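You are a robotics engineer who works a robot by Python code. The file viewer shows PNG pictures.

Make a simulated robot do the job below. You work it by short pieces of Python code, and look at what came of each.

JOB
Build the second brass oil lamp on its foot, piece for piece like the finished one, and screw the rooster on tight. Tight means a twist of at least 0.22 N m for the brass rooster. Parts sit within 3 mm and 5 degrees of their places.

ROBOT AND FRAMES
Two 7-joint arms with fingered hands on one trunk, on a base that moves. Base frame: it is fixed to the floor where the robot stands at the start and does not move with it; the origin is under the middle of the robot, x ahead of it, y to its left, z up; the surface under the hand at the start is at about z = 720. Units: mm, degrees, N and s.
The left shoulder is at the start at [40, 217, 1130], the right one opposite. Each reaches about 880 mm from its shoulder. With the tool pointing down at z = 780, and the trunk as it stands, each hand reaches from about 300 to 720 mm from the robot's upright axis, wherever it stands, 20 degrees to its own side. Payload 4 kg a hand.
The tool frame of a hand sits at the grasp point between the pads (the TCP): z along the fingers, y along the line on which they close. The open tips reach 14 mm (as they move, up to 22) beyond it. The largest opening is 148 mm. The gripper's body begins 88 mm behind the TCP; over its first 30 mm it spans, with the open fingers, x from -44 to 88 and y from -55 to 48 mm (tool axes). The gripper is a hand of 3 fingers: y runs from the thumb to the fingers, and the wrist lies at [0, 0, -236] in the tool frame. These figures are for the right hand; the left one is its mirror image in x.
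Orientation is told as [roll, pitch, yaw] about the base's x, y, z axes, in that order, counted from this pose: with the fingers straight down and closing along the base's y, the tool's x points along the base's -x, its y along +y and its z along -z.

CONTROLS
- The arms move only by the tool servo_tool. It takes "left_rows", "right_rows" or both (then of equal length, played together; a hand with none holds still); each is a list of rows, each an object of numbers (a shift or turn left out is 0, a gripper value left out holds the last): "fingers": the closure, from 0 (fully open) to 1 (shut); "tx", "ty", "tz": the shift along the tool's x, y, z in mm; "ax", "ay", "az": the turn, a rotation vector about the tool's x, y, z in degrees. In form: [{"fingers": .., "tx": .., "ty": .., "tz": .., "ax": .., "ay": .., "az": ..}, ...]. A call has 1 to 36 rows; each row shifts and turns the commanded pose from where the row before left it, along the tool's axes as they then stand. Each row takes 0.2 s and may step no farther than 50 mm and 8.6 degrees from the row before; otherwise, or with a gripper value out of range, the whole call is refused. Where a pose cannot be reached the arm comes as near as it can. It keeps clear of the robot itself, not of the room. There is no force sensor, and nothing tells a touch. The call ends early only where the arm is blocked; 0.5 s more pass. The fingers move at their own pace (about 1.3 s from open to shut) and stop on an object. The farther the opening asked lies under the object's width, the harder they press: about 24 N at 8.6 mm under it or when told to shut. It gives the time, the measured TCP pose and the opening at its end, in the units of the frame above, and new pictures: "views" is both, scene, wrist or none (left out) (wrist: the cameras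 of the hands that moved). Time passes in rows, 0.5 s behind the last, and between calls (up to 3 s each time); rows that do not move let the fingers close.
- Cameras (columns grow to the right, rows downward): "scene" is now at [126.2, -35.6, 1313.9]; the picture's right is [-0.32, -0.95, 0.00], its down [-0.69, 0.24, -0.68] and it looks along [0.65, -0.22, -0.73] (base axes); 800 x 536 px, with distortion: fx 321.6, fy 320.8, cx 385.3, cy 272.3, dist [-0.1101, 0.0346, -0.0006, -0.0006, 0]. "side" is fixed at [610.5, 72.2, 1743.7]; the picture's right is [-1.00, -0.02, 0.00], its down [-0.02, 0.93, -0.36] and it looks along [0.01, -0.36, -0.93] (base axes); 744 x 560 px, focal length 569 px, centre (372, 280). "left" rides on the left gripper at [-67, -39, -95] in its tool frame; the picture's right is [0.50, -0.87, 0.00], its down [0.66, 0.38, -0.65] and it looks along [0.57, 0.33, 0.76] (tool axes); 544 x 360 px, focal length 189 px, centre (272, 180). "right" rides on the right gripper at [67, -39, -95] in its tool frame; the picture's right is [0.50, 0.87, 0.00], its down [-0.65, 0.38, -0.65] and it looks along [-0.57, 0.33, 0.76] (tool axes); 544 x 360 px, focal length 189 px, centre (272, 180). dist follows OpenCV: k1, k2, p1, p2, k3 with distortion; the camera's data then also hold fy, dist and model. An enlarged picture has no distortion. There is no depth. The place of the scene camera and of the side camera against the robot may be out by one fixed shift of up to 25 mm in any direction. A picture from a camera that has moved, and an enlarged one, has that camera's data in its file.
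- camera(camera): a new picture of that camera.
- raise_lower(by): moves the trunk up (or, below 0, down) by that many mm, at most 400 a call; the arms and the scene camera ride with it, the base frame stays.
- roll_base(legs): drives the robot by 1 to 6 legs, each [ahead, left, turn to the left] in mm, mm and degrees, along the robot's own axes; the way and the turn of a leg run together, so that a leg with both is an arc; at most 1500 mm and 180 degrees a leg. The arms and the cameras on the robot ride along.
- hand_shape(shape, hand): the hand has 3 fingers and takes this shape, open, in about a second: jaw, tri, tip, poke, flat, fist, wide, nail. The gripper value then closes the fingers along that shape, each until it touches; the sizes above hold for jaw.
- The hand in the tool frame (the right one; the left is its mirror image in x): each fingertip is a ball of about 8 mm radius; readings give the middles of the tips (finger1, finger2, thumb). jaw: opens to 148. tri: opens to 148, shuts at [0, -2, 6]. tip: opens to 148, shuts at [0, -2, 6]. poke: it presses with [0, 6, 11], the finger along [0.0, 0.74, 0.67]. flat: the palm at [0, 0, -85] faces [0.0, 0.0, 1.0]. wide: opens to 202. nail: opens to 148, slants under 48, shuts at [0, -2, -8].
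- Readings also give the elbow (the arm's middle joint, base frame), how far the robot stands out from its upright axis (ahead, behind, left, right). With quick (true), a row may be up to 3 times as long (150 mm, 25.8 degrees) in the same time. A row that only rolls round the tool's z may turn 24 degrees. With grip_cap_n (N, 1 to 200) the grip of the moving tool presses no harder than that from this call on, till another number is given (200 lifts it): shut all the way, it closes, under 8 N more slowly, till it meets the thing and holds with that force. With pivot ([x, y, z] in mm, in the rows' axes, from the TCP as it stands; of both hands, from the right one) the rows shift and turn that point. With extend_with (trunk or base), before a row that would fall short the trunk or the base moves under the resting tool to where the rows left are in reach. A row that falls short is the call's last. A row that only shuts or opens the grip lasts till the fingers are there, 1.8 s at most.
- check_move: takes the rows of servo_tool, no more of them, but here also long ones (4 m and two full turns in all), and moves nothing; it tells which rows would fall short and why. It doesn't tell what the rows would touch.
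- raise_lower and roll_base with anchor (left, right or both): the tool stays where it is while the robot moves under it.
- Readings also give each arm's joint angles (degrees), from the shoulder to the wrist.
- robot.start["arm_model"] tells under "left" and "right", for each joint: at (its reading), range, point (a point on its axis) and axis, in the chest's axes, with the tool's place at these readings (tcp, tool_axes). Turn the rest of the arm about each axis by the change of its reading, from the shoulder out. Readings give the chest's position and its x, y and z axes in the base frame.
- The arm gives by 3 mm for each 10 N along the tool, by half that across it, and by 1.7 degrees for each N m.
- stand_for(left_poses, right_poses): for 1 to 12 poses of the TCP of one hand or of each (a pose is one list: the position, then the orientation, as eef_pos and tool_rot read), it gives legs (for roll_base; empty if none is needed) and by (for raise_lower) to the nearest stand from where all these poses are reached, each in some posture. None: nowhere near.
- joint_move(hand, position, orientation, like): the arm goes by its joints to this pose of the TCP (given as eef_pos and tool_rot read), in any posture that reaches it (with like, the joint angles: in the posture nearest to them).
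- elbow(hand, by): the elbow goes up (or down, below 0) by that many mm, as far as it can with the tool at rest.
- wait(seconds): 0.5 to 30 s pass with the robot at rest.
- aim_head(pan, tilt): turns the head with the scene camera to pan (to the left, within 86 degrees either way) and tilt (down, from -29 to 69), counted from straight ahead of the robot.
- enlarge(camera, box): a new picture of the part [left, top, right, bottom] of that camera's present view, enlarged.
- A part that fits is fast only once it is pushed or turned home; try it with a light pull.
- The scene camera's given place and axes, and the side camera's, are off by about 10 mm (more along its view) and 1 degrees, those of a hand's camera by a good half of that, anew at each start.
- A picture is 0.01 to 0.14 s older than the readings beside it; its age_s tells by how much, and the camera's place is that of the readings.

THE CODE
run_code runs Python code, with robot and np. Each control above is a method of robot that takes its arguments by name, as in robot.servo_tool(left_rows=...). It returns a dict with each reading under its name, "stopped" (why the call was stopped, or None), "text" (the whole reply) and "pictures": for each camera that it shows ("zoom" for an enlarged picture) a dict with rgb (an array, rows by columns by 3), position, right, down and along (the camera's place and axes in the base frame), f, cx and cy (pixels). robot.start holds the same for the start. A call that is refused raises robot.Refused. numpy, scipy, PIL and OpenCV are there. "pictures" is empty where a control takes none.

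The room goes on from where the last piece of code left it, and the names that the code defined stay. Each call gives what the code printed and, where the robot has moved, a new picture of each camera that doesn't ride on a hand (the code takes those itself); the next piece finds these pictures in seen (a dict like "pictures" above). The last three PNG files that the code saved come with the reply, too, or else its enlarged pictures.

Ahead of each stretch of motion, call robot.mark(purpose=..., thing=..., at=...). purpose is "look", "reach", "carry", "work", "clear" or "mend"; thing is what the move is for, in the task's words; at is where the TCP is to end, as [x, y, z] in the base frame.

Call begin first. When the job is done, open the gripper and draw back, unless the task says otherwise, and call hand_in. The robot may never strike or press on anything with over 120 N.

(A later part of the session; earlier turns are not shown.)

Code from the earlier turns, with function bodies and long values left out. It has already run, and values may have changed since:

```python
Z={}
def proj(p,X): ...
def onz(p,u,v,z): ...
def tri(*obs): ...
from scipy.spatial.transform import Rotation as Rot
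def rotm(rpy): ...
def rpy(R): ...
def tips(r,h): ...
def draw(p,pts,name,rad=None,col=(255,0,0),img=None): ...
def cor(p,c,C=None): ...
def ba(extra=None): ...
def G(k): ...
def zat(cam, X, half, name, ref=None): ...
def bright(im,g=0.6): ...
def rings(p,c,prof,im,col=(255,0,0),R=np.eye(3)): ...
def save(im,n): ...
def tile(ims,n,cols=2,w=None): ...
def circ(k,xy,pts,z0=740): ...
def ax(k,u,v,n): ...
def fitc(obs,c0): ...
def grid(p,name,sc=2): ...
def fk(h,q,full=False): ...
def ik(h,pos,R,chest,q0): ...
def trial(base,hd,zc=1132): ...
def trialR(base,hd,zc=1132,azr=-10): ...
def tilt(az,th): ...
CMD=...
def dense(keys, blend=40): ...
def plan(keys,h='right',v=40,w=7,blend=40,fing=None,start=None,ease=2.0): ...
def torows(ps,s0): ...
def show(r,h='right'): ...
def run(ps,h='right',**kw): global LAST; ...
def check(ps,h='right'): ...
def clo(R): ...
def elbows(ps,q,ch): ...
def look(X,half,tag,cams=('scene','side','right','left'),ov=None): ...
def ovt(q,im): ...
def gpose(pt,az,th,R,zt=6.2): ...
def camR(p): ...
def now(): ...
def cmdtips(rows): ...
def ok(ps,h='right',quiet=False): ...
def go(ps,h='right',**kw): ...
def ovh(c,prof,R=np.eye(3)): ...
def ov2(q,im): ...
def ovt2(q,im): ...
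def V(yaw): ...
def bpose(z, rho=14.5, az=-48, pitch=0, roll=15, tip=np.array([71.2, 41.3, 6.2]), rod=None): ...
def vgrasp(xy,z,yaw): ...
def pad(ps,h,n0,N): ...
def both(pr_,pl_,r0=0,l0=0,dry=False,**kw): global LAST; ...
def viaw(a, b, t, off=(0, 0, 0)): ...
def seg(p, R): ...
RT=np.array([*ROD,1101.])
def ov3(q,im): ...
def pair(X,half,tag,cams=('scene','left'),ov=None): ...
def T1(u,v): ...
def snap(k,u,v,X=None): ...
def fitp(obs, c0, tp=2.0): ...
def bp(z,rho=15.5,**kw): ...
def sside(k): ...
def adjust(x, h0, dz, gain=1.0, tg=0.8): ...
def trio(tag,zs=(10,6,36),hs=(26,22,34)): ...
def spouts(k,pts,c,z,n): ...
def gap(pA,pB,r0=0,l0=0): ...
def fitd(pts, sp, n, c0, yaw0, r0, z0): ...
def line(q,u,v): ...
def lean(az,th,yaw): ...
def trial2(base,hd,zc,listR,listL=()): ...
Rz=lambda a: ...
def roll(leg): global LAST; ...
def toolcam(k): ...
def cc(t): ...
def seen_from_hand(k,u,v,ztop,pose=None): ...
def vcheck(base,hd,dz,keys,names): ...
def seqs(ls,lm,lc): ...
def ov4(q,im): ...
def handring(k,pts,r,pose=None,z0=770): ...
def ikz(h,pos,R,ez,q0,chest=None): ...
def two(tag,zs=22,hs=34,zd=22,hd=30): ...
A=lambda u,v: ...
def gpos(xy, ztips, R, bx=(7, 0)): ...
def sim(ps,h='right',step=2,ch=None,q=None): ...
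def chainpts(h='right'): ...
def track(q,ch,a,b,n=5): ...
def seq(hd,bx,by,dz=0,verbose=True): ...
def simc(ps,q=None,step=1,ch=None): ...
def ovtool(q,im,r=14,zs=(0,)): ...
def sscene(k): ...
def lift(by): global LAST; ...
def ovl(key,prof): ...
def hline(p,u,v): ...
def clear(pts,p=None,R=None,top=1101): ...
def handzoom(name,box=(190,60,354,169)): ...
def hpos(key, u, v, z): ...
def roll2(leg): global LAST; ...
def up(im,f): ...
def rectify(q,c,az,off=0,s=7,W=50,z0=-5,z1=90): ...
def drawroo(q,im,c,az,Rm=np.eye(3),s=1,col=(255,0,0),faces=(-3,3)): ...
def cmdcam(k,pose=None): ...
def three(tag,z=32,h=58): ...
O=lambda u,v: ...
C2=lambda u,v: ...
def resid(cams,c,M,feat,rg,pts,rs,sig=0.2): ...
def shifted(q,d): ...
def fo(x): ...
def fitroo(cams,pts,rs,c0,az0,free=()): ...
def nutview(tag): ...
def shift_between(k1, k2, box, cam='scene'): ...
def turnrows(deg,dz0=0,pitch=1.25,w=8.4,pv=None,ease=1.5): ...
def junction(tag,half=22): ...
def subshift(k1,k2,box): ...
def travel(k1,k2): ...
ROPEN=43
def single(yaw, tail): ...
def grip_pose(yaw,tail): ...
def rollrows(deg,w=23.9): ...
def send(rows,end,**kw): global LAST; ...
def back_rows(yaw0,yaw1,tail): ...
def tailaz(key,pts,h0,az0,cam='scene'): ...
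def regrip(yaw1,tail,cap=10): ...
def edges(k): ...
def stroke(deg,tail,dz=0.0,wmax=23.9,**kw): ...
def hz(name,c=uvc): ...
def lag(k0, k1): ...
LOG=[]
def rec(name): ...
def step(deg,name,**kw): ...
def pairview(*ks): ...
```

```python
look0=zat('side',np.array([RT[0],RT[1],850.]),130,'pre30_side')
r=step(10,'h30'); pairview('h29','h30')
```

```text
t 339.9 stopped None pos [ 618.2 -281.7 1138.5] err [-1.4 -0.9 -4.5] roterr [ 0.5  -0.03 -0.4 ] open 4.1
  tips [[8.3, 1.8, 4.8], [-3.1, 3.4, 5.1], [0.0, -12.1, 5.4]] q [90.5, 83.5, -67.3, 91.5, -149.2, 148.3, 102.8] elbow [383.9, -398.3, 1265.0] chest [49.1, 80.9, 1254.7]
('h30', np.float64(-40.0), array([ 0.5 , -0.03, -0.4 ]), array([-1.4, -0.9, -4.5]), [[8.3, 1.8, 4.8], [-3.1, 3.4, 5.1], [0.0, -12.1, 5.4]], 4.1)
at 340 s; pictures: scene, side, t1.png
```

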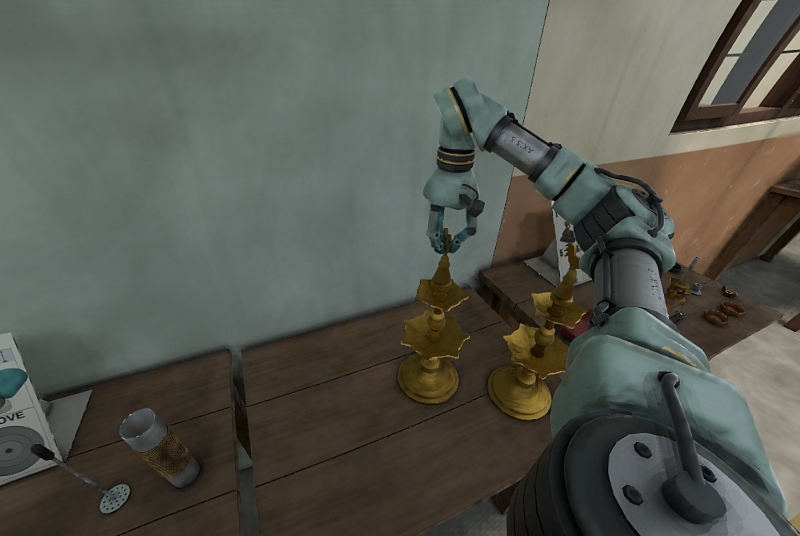

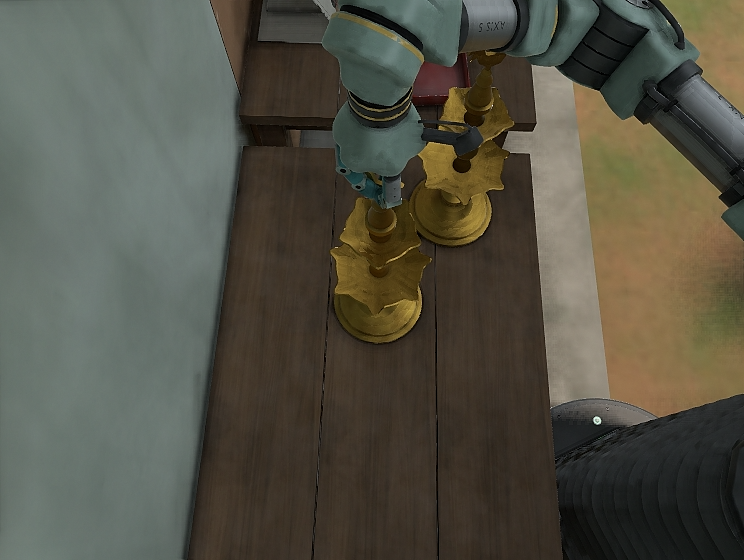

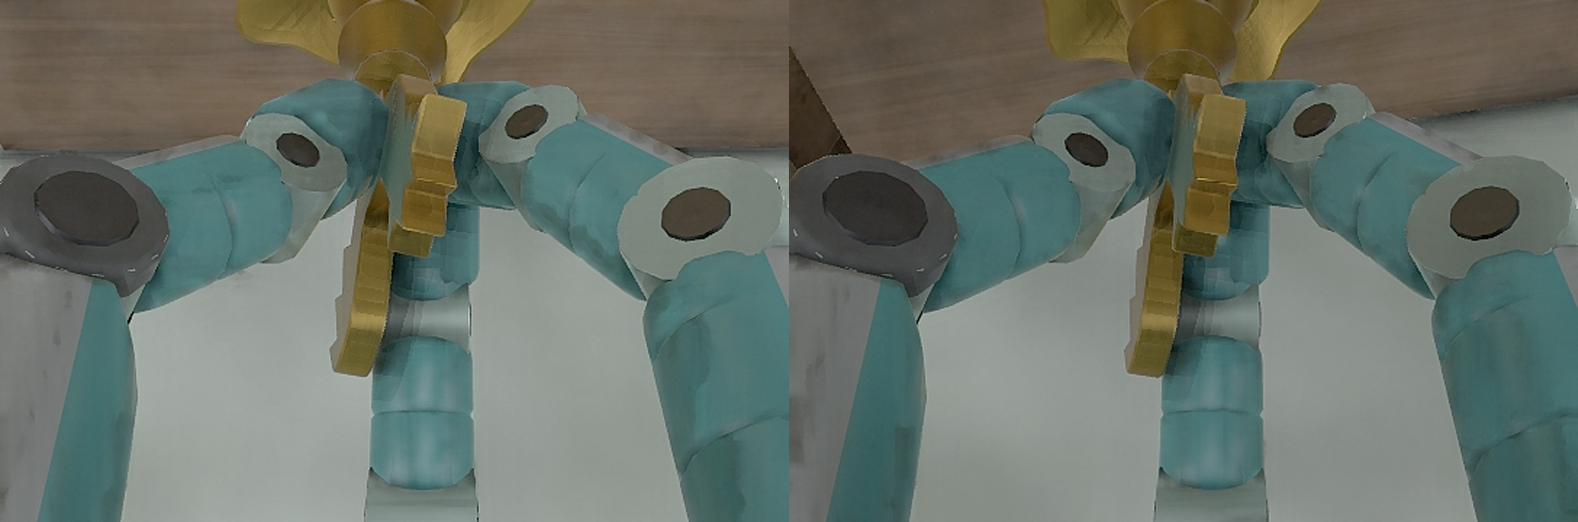

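```python
r=step(15,'h31'); pairview('h30','h31')
```

```text
t 341.2 stopped None pos [ 617.7 -283.5 1138.6] err [-2.7 -1.9 -4.4] roterr [ 0.55  0.26 -0.1 ] open 4.5
  tips [[8.3, 1.8, 4.8], [-3.1, 3.4, 5.1], [-0.4, -12.0, 6.4]] q [88.8, 83.4, -65.2, 91.4, -150.6, 149.6, 116.6] elbow [386.0, -398.0, 1262.0] chest [48.4, 80.3, 1253.7]
('h31', np.float64(-55.0), array([ 0.55,  0.26, -0.1 ]), array([-2.7, -1.9, -4.4]), [[8.3, 1.8, 4.8], [-3.1, 3.4, 5.1], [-0.4, -12.0, 6.4]], 4.5)
at 341 s; pictures: scene, side, t1.png
```

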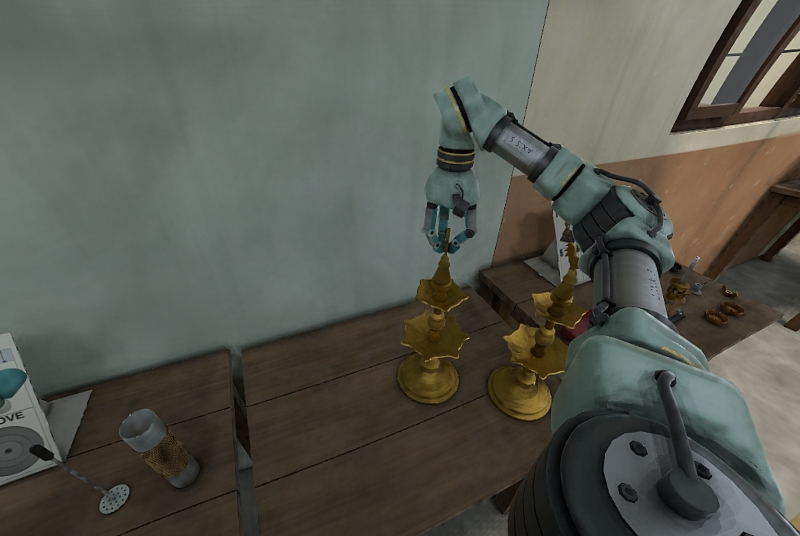

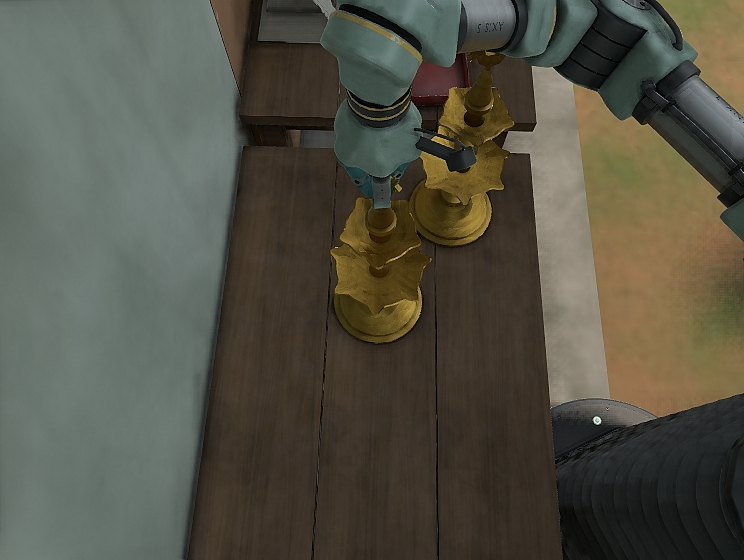

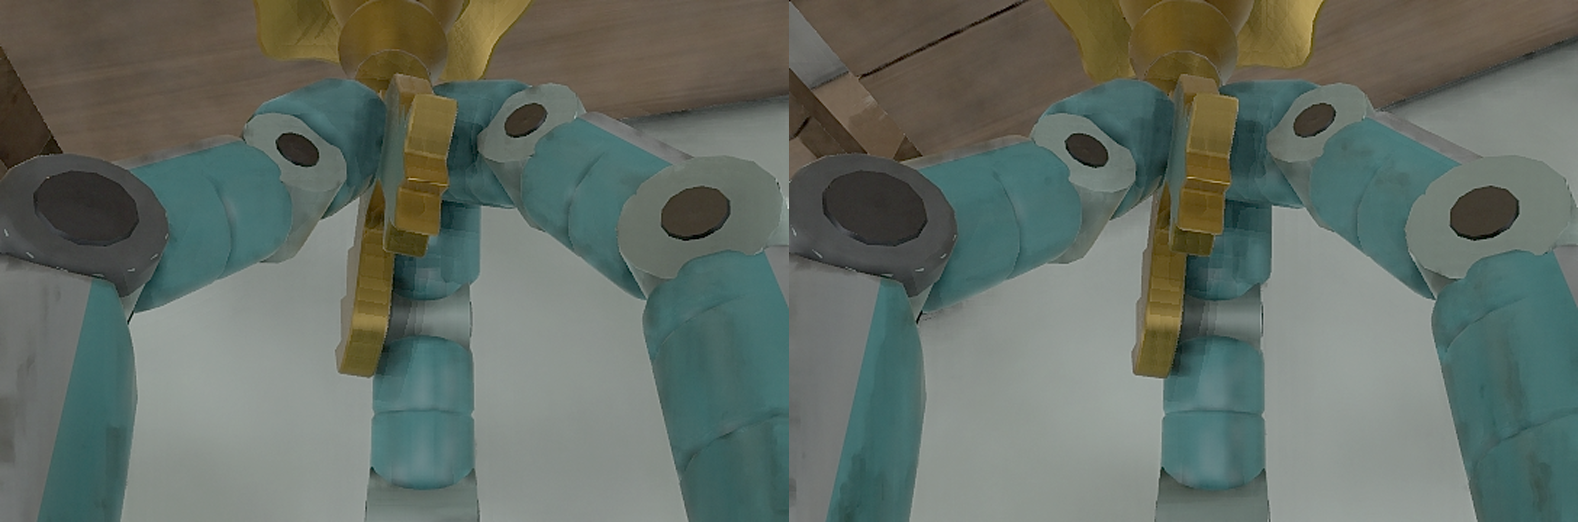

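```python
r=step(20,'h32'); pairview('h31','h32')
```

```text
t 342.4 stopped None pos [ 619.9 -286.2 1138.3] err [-1.1 -3.2 -4.7] roterr [0.19 0.46 0.  ] open 5.0
  tips [[7.9, 0.9, 4.7], [-3.2, 5.3, 4.4], [0.5, -13.3, 6.0]] q [93.5, 83.3, -70.7, 90.6, -149.5, 148.6, 136.6] elbow [386.9, -398.7, 1267.4] chest [47.9, 80.9, 1254.4]
('h32', np.float64(-75.0), array([0.19, 0.46, 0.  ]), array([-1.1, -3.2, -4.7]), [[7.9, 0.9, 4.7], [-3.2, 5.3, 4.4], [0.5, -13.3, 6.0]], 5.0)
at 342 s; pictures: scene, side, t1.png
```

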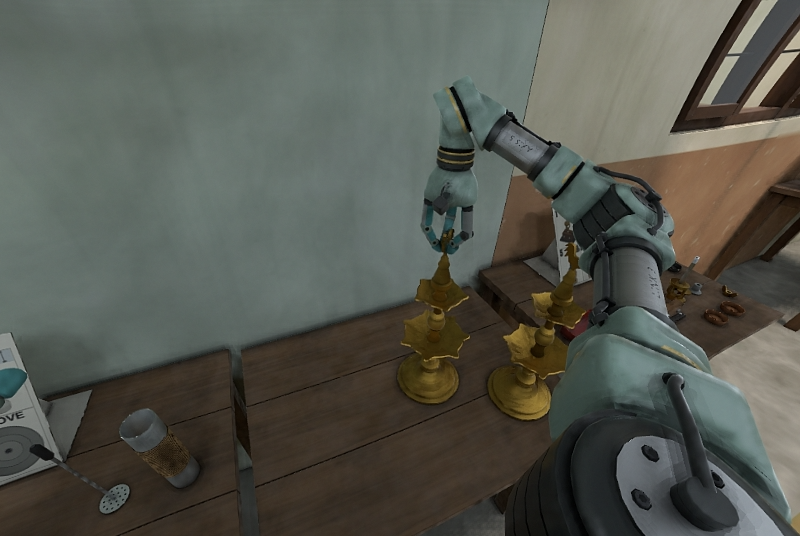

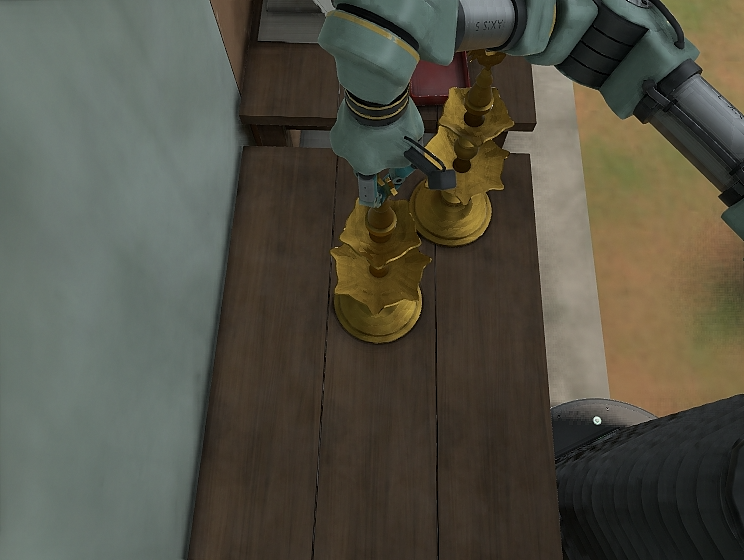

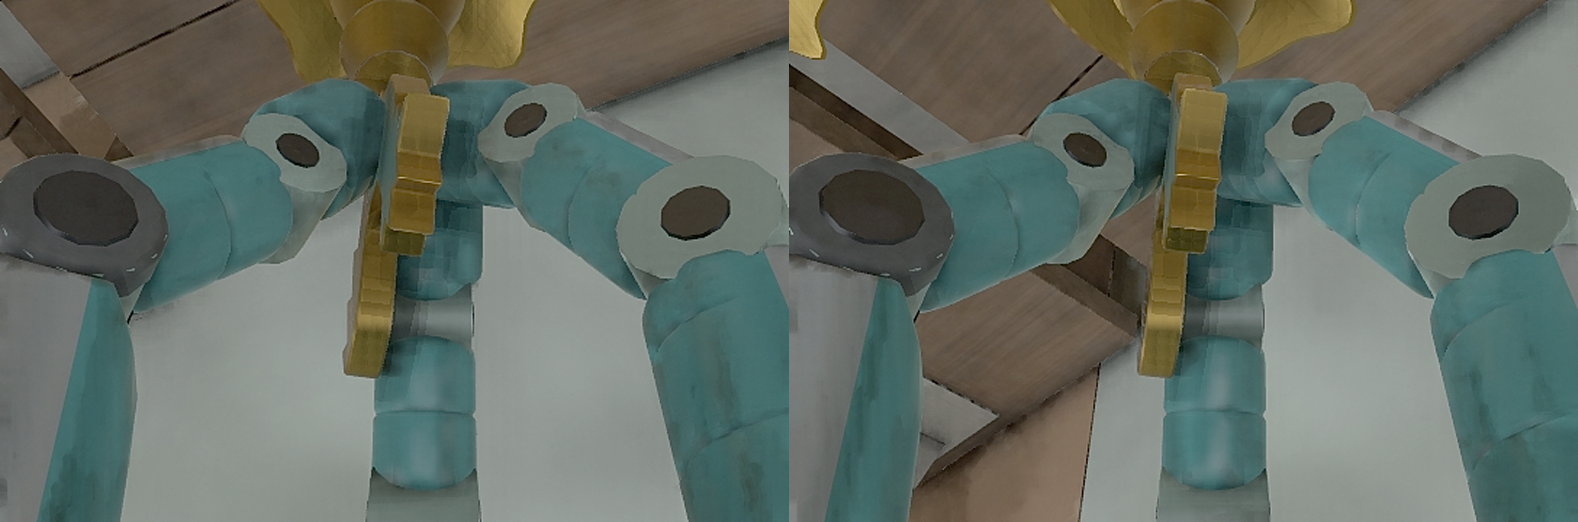

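```python
r=step(24,'h33'); pairview('h32','h33')
for l in LOG: print(l[0],l[1],l[2],l[3])
```

```text
t 343.9 stopped None pos [ 619.2 -287.9 1138.9] err [-1.9 -3.  -4.1] roterr [0.26 0.36 0.2 ] open 5.0
  tips [[7.9, 0.9, 4.7], [-3.2, 5.3, 4.4], [0.5, -13.3, 6.0]] q [90.1, 83.4, -66.8, 90.6, -151.0, 149.7, 159.3] elbow [386.3, -396.5, 1263.1] chest [48.0, 80.6, 1254.5]
('h33', np.float64(-99.0), array([0.26, 0.36, 0.2 ]), array([-1.9, -3. , -4.1]), [[7.9, 0.9, 4.7], [-3.2, 5.3, 4.4], [0.5, -13.3, 6.0]], 5.0)
h23 80.0 [ 0.64  0.19 -0.4 ] [-1.2 -2.5 -3.1]
h24 60.0 [ 0.78  0.35 -0.4 ] [-0.6 -2.2 -4.4]
h25 40.0 [ 0.6   0.37 -0.2 ] [-2.1 -1.9 -3.4]
h26 20.0 [ 0.72  0.36 -0.5 ] [-2.3 -2.3 -4.2]
h27 0.0 [ 0.7  0.2 -0.7] [-0.9 -1.8 -4.2]
h28 -10.0 [ 0.88  0.35 -0.4 ] [-1.4 -2.5 -2.7]
h29 -30.0 [ 0.78  0.35 -0.4 ] [-1.7 -2.4 -3.6]
h30 -40.0 [ 0.5  -0.03 -0.4 ] [-1.4 -0.9 -4.5]
h31 -55.0 [ 0.55  0.26 -0.1 ] [-2.7 -1.9 -4.4]
h32 -75.0 [0.19 0.46 0.  ] [-1.1 -3.2 -4.7]
h33 -99.0 [0.26 0.36 0.2 ] [-1.9 -3.  -4.1]
at 344 s; pictures: scene, side, t1.png
```

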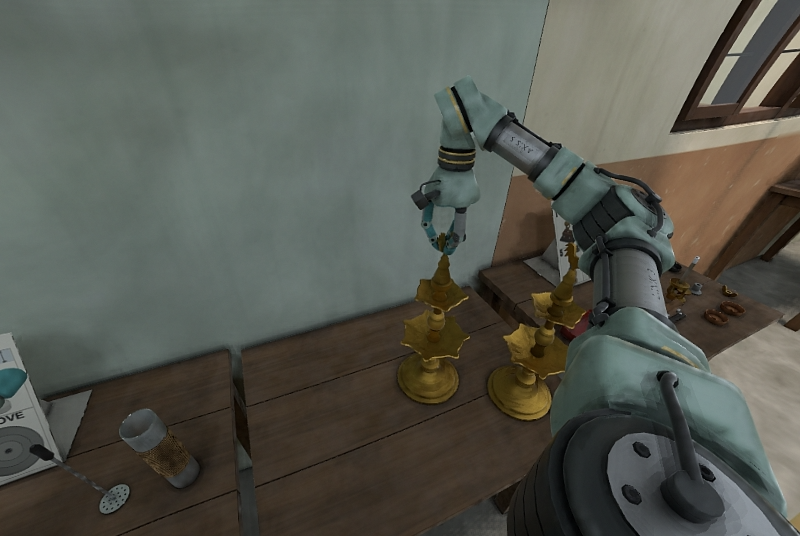

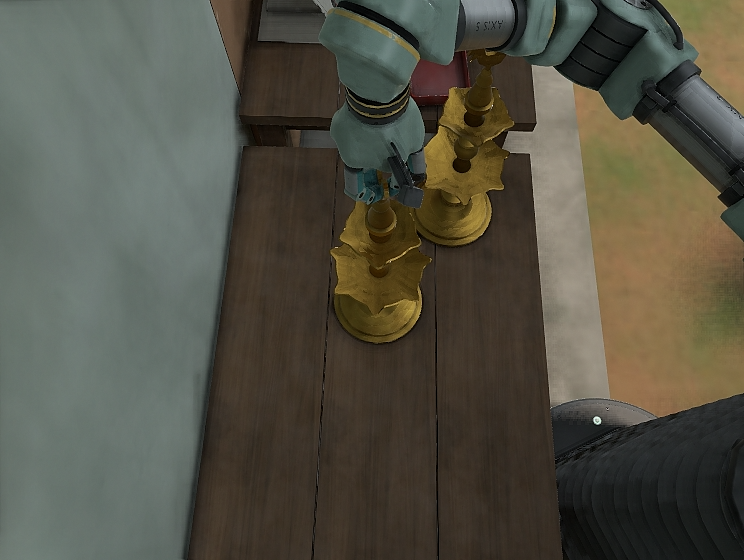

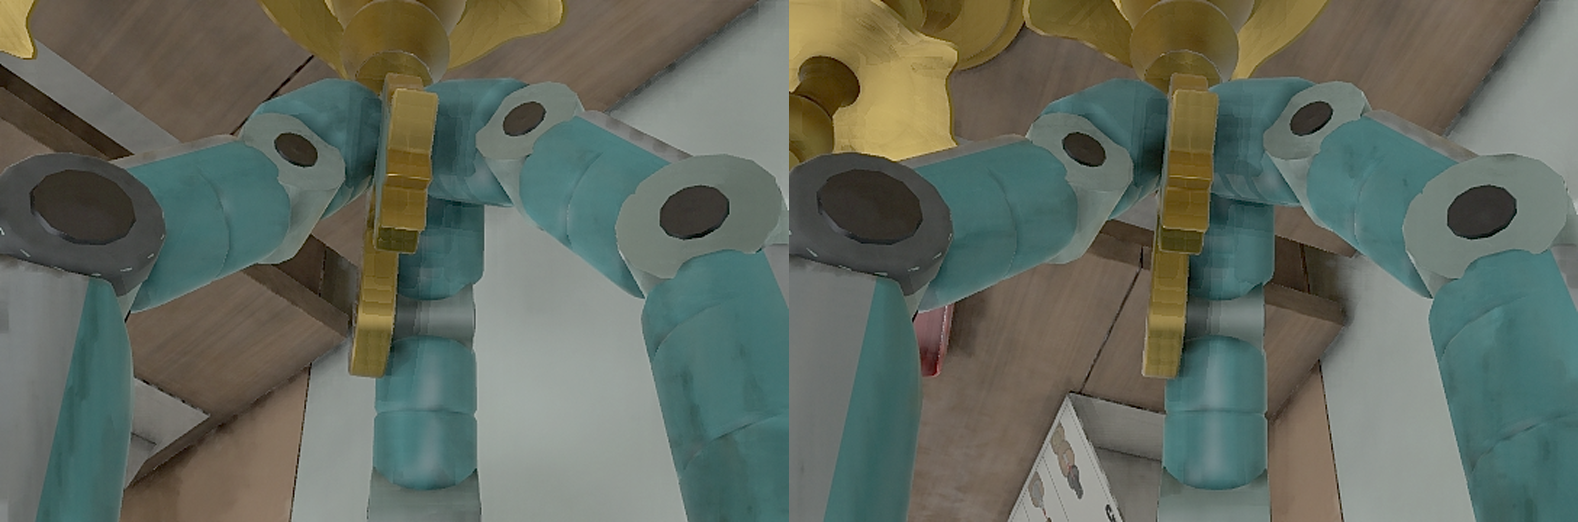

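```python
def snap(tag):
    out={}
    r=robot.camera(camera='right'); out['full']=r['pictures']['right']
    for i,b in enumerate([[0,0,182,120],[181,0,363,120],[362,0,544,120],[0,120,182,240],[362,120,544,240],[0,240,182,360],[181,240,363,360],[362,240,544,360]]):
        out[i]=robot.enlarge(camera='right',box=b)['pictures']['zoom']
    SN[tag]=out; return out
SN={}
s=snap('load1')
print({k:(v if k!='rgb' else v.shape) for k,v in s[0].items()})
save(up(s['full']['rgb'],2.5),'a.png')
print([ (j['at'],j['range']) for j in robot.start['arm_model']['right']['joints']] if 'joints' in robot.start['arm_model']['right'] else robot.start['arm_model']['right'])
```

```text
{'position': array([ 592.9, -216.8, 1234.5]), 'right': array([ 0.9331,  0.3598, -0.0035]), 'down': array([ 0.2758, -0.7088,  0.6492]), 'along': array([ 0.2312, -0.6067, -0.7606]), 'f': 566.1, 'cx': 813.0, 'cy': 538.0, 'age_s': 0.057, 'rgb': (360, 544, 3)}
{'at': [97.86, 53.32, -70.26, 124.04, -124.14, 139.06, 111.38], 'range': [[-66.0, 170.0], [-23.0, 147.0], [-147.0, 147.0], [2.0, 144.0], [-164.0, 164.0], [-164.0, 164.0], [-172.0, 172.0]], 'point': [[36.2, -145.8, -2.1], [36.2, -215.9, -2.1], [101.0, -303.8, 7.1], [273.2, -491.9, 41.9], [321.9, -421.1, 79.6], [368.9, -248.2, 139.5], [369.2, -248.3, 84.5]], 'axis': [[0.0, -1.0, 0.0006], [0.1401, -0.0006, -0.9901], [0.5914, -0.802, 0.0841], [-0.4001, -0.2012, 0.8941], [0.2491, 0.915, 0.3174], [-0.3131, 0.8061, -0.5022], [0.0057, -0.0003, -1.0]], 'slides': [False, False, False, False, False, False, False], 'tcp': [370.3, -248.3, -96.2], 'tool_axes': [[-1.0, -0.0004, -0.0057], [-0.0004, 1.0, -0.0003], [0.0057, -0.0003, -1.0]]}
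at 344 s; pictures: a.png
```

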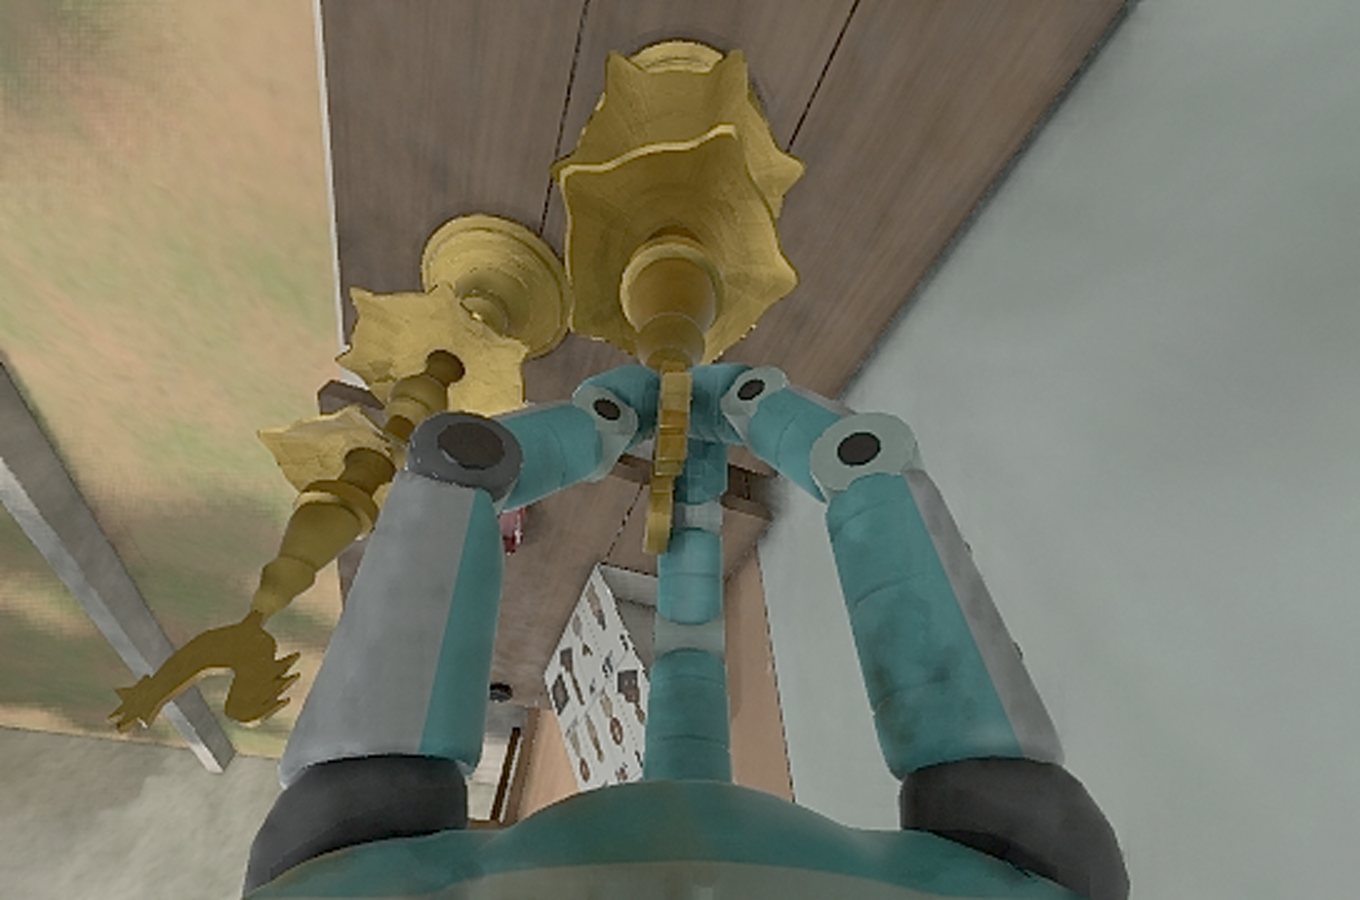

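```python
robot.mark(purpose='work',thing='brass rooster',at=[619,-288,1143])
r=send([{'fingers':float(clo(ROPEN))}],CMD['right'])
s=snap('free1'); hz('h34')
save(up(s['full']['rgb'],2.5),'a.png')
```

```text
t 346.5 stopped None pos [ 620.1 -288.  1137.3] err [-1.  -3.1 -5.7] roterr [ 0.23  0.17 -0.2 ] open 70.4
  tips [[35.9, 20.4, 6.0], [-36.3, 22.0, 5.4], [0.0, -42.8, 5.9]] q [89.8, 83.4, -66.5, 90.6, -150.7, 149.3, 160.0] elbow [384.1, -399.5, 1264.7] chest [48.0, 81.4, 1254.5]
at 347 s; pictures: scene, side, a.png
```

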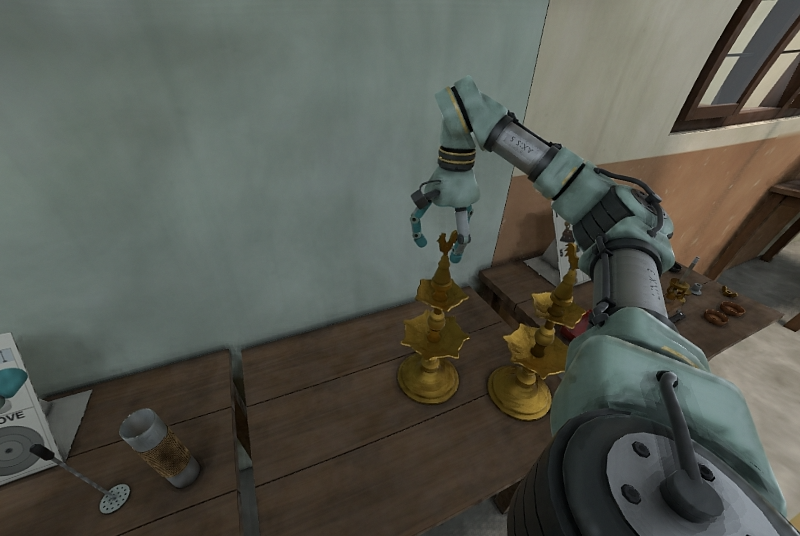

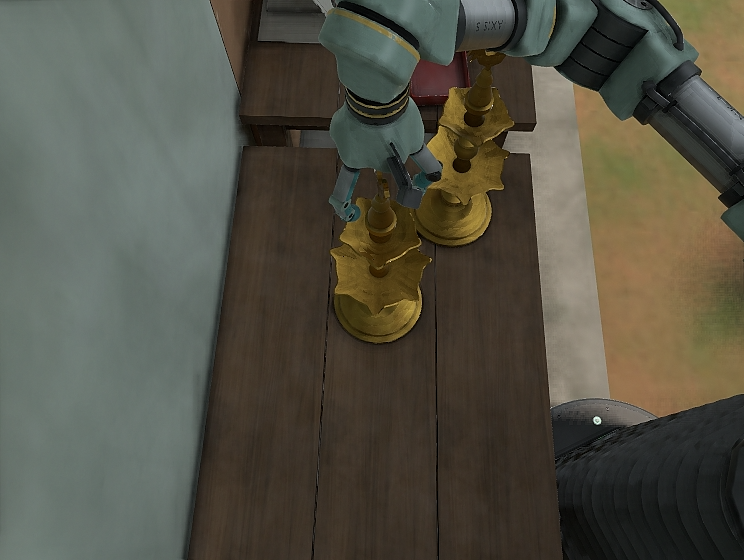

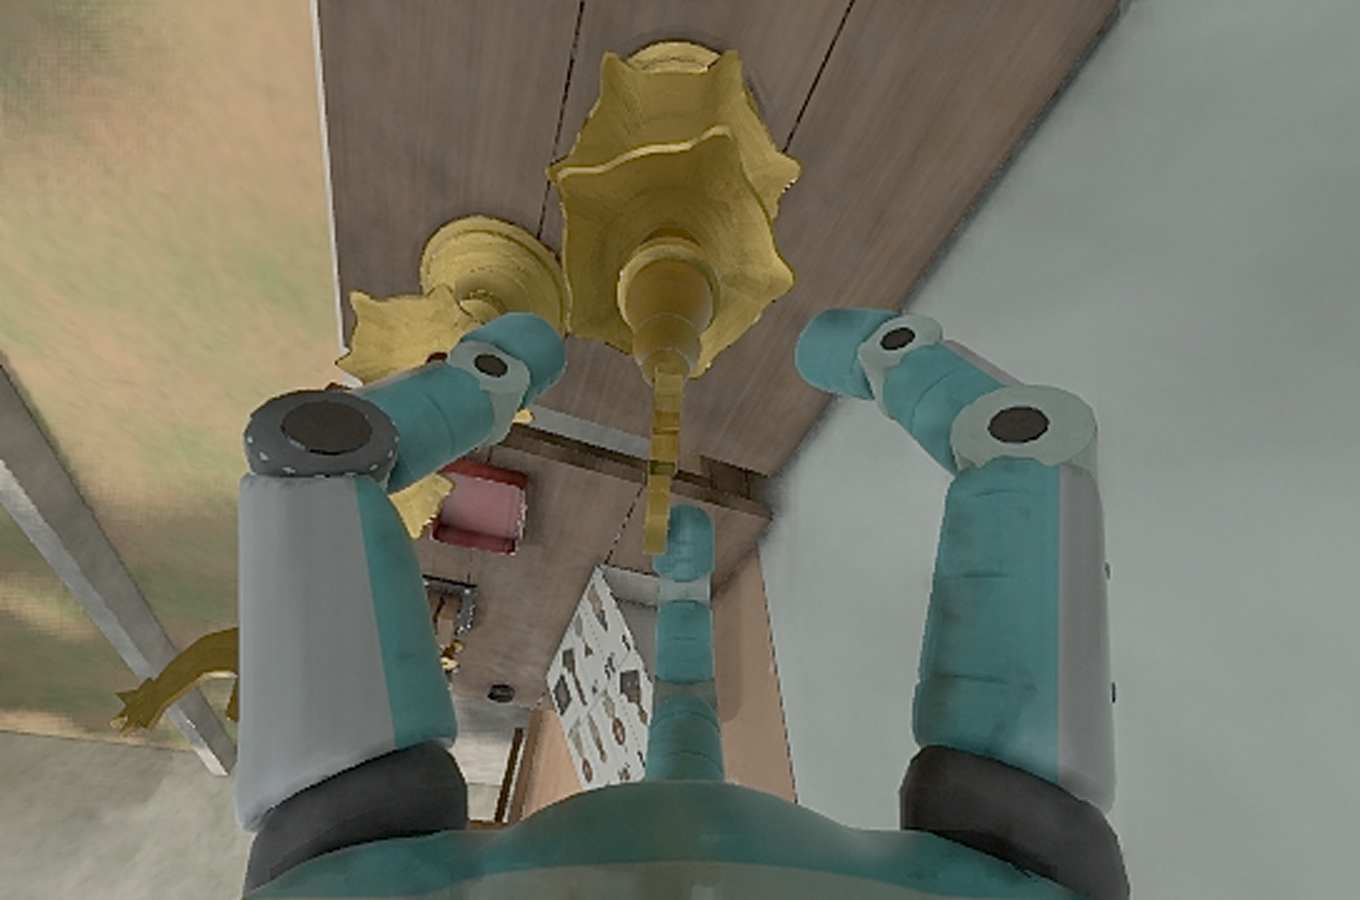

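```python
import cv2
from scipy.optimize import least_squares
def spring(t0,t1,show_=True):
    A,B=SN[t0],SN[t1]; rows=[]
    ca=A['full']; Rc=np.array([ca['right'],ca['down'],ca['along']]).T; C=np.array(ca['position'])
    vis=np.ascontiguousarray(up(ca['rgb'],2.5))
    for i in range(8):
        a,b=A[i],B[i]
        ga=cv2.cvtColor(a['rgb'],cv2.COLOR_RGB2GRAY); gb=cv2.cvtColor(b['rgb'],cv2.COLOR_RGB2GRAY)
        gb=np.clip((gb.astype(float))*ga.mean()/gb.mean(),0,255).astype(np.uint8) if abs(ga.mean()/gb.mean()-1)<0.08 else gb
        ga=cv2.GaussianBlur(ga,(0,0),1.0); gb=cv2.GaussianBlur(gb,(0,0),1.0)
        pts=cv2.goodFeaturesToTrack(ga,120,0.02,10,blockSize=9)
        if pts is None: continue
        p1,st,er=cv2.calcOpticalFlowPyrLK(ga,gb,pts,None,winSize=(25,25),maxLevel=2)
        p0,st2,_=cv2.calcOpticalFlowPyrLK(gb,ga,p1,None,winSize=(25,25),maxLevel=2)
        for u,v,w,s1,s2,e in zip(pts[:,0],p1[:,0],p0[:,0],st[:,0],st2[:,0],er[:,0]):
            if not(s1 and s2) or np.linalg.norm(u-w)>0.2 or e>5 or min(u[0],u[1],543-u[0],359-u[1])<14: continue
            da=np.array([(u[0]-a['cx'])/a['f'],(u[1]-a['cy'])/a['f'],1]); db=np.array([(v[0]-b['cx'])/b['f'],(v[1]-b['cy'])/b['f'],1])
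            hsv=cv2.cvtColor(cv2.blur(a['rgb'],(15,15))[int(u[1]):int(u[1])+1,int(u[0]):int(u[0])+1],cv2.COLOR_RGB2HSV)[0,0]
            rows.append((da,db,hsv))
    P=[];D=[];U=[]
    for da,db,hsv in rows:
        uv=da[:2]*ca['f']+[ca['cx'],ca['cy']]
        if np.linalg.norm(da-db)*189<0.25: continue   # parts of the hand
        if 70<hsv[0]<105 and hsv[1]>70: continue
        w=Rc@da
        gold=(18<hsv[0]<32 and hsv[1]>115)
        if gold:
            best=None
            for ax in (RT[:2],np.array([475,-480.])):
                t=np.dot(ax-C[:2],w[:2])/np.dot(w[:2],w[:2]); X=C+t*w; dd=np.linalg.norm(X[:2]-ax)
                if t>0 and 700<X[2]<1200 and (best is None or dd<best[0]): best=(dd,t)
            if best is None: continue
            t=best[1]
        elif w[2]<-0.05:
            t=(720-C[2])/w[2]; X=C+t*w
            if X[0]<400: t=(0-C[2])/w[2]
        else: t=3000
        P.append(t*w);D.append(db);U.append(uv)
    P=np.array(P);D=np.array(D);U=np.array(U)
    def res(x):
        Rn=Rot.from_rotvec(np.radians(x[:3])).as_matrix()@Rc; q=(P-x[3:])@Rn
        return ((q[:,:2]/q[:,2:]-D[:,:2])*566).ravel()
    o=least_squares(res,np.zeros(6),loss='cauchy',f_scale=0.4); e=np.linalg.norm(res(o.x).reshape(-1,2),axis=1)
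    for uv,k in zip(U,e): cv2.circle(vis,(int(uv[0]*2.5),int(uv[1]*2.5)),4,(0,255,0) if k<0.8 else (255,0,0),-1)
    if show_: save(vis,'a.png')
    print('n',len(e),'inl',(e<0.8).sum(),'rot deg',o.x[:3].round(3),'shift mm',o.x[3:].round(2),'twist N m',round(-o.x[2]/1.7,3))
    return o.x
x=spring('load1','free1')
```

```text
n 50 inl 25 rot deg [ 0.066 -0.186 -0.377] shift mm [-0.02 -0.07 -0.1 ] twist N m 0.222
at 347 s; pictures: a.png
```

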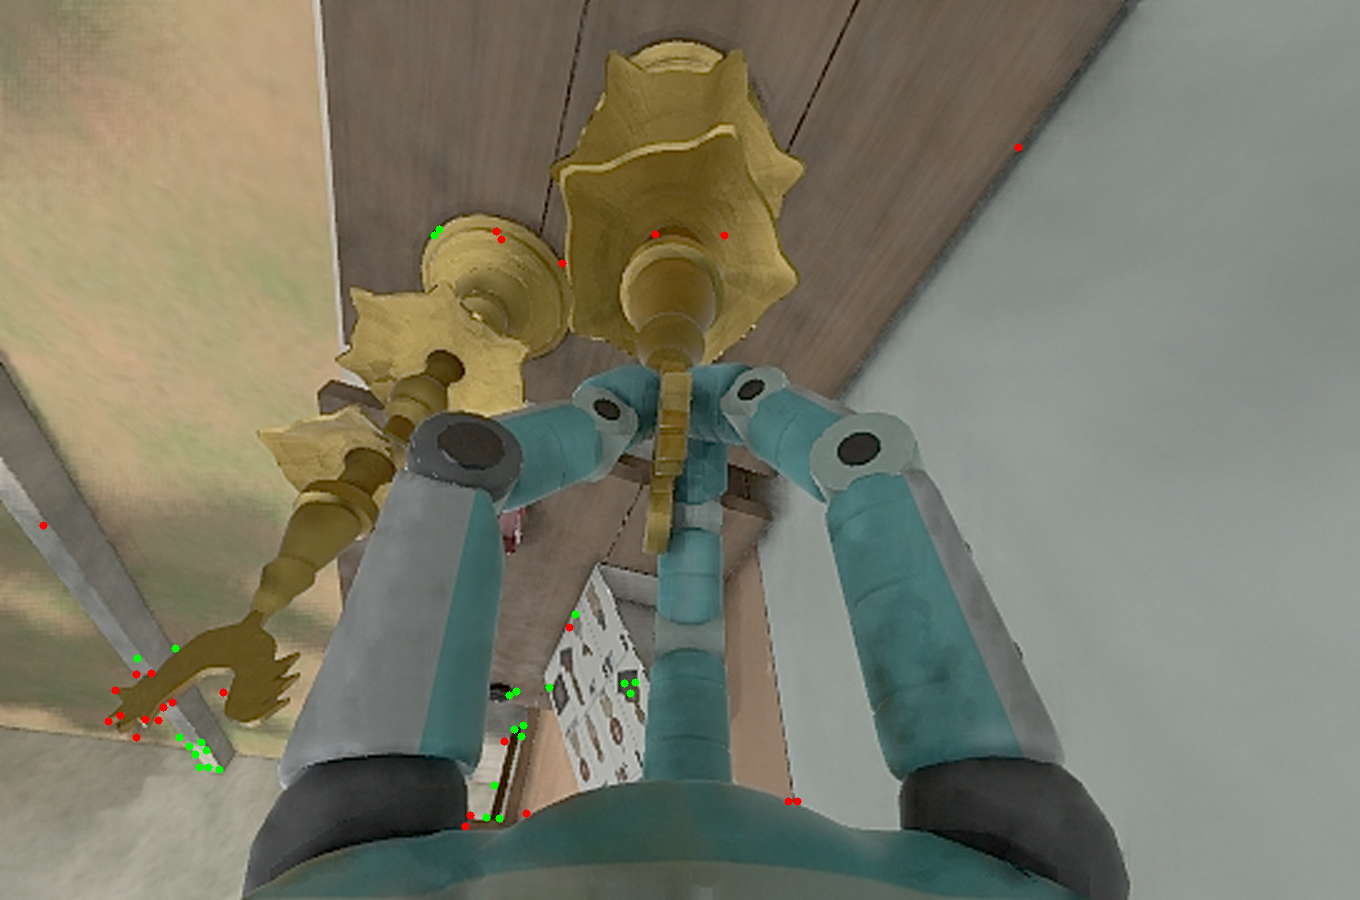

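```python
save(up(bright(Z['h34']['rgb']),2),'a.png')
nutview('n34'); save(up(bright(Z['h34']['rgb']),2),'c.png')
z=Z['h34']; print({k:(v if k!='rgb' else v.shape) for k,v in z.items()})
```

```text
{'position': array([ 593.2, -214.5, 1234.6]), 'right': array([ 0.9354,  0.3534, -0.002 ]), 'down': array([ 0.2705, -0.7122,  0.6477]), 'along': array([ 0.2275, -0.6065, -0.7619]), 'f': 515.1, 'cx': 282.9, 'cy': 147.4, 'age_s': 0.029, 'rgb': (360, 544, 3)}
at 347 s; pictures: a.png, b.png, c.png
```

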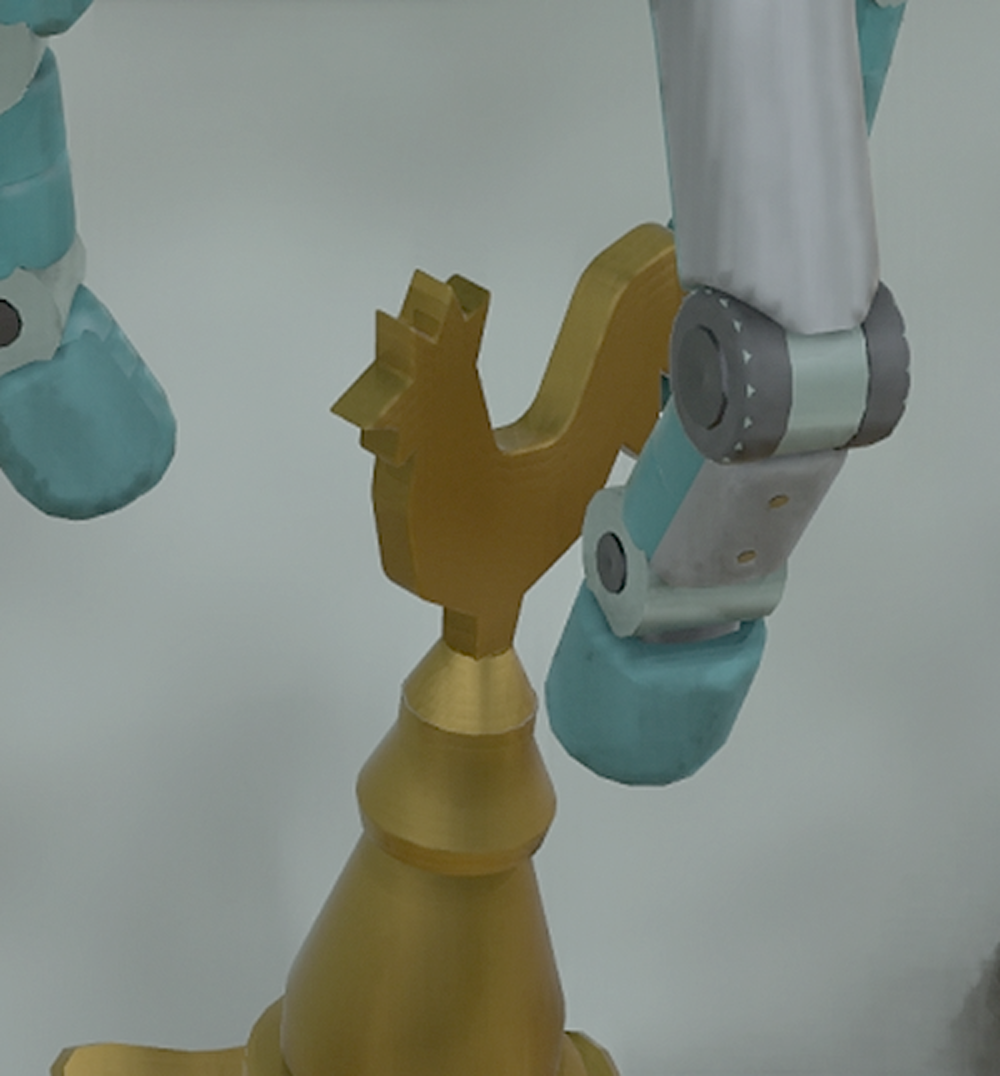

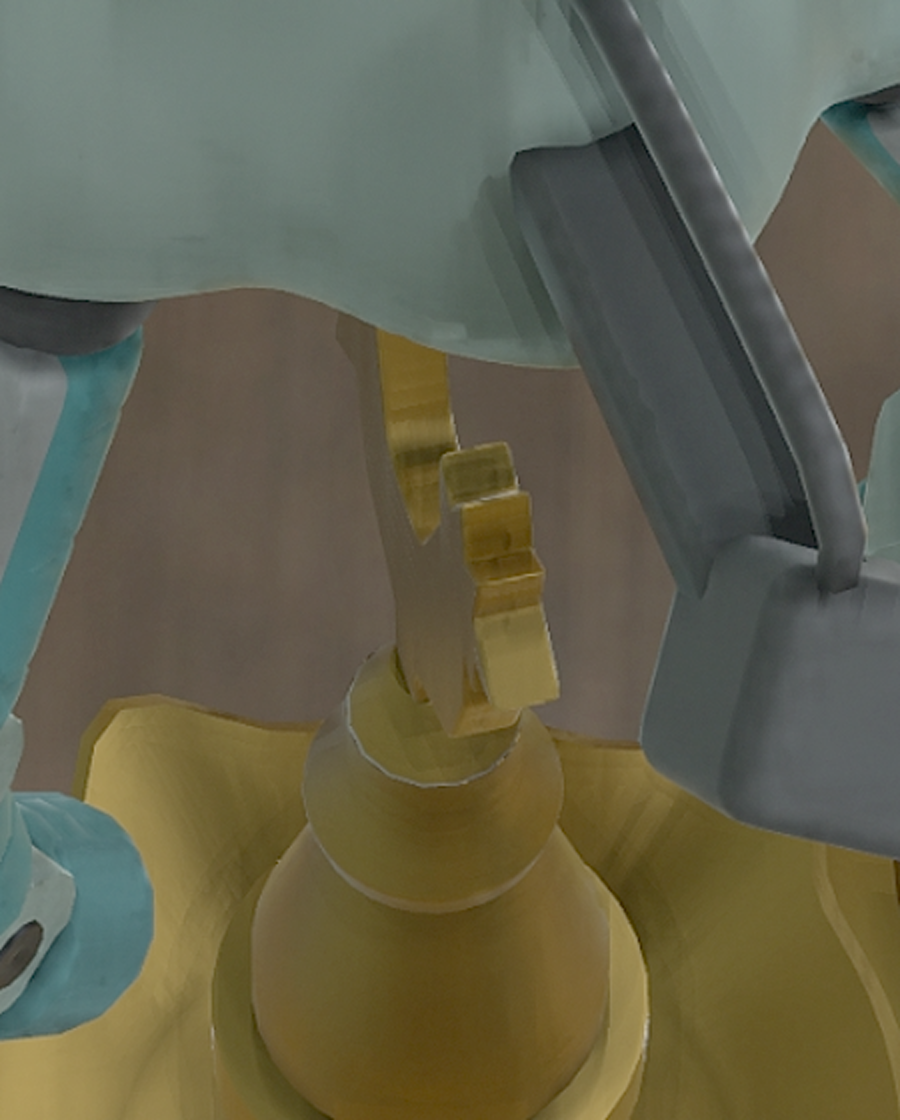

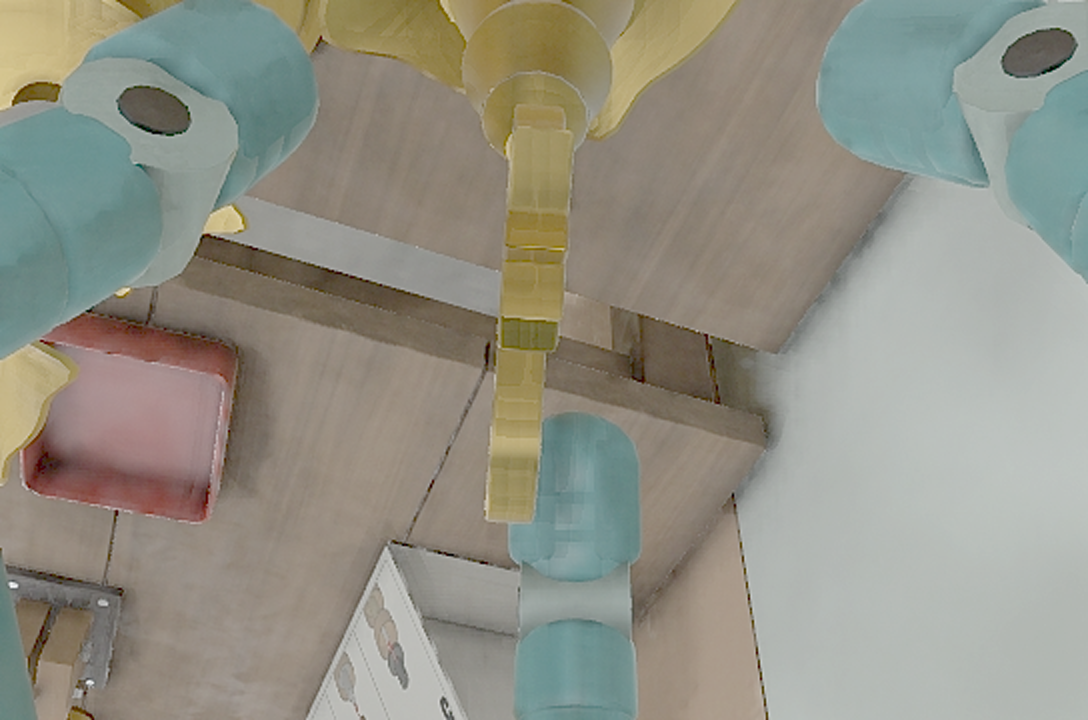

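```python
TAIL=-72.
robot.mark(purpose='work',thing='brass rooster',at=[612,-285,1143])
rows,end,d,i,e=back_rows(-99.,107.,TAIL); print(i,e,len(rows)); print(rows[:3])
rows=rows[1:]; rows[-1]['fingers']=float(clo(30)); rows+=[{'fingers':1.0}]
r=send(rows,end,grip_cap_n=200); rec('h35'); pairview('h26','h35')
```

```text
0 0.9999999999999002 13
[{'tx': 0.0, 'ty': 0.0, 'tz': 0.0, 'ax': 0.0, 'ay': 0.0, 'az': 0.0, 'fingers': 0.527}, {'tx': 0.0, 'ty': -2.25, 'tz': 0.0, 'ax': 0.0, 'ay': 0.0, 'az': -3.5}, {'tx': 0.1374, 'ty': -2.2458, 'tz': 0.0, 'ax': 0.0, 'ay': 0.0, 'az': -6.5}]
t 352.0 stopped None pos [ 610. -287. 1140.] err [-2.4 -1.5 -3. ] roterr [ 0.61  0.39 -0.5 ] open 5.0
  tips [[6.1, 5.3, 4.4], [-6.3, 5.3, 3.3], [0.5, -10.6, 6.2]] q [105.3, 84.9, -83.7, 92.5, -145.0, 145.3, -41.5] elbow [377.2, -402.4, 1269.9] chest [48.4, 81.1, 1254.4]
('h35', np.float64(107.0), array([ 0.61,  0.39, -0.5 ]), array([-2.4, -1.5, -3. ]), [[6.1, 5.3, 4.4], [-6.3, 5.3, 3.3], [0.5, -10.6, 6.2]], 5.0)
at 352 s; pictures: scene, side, t1.png
```

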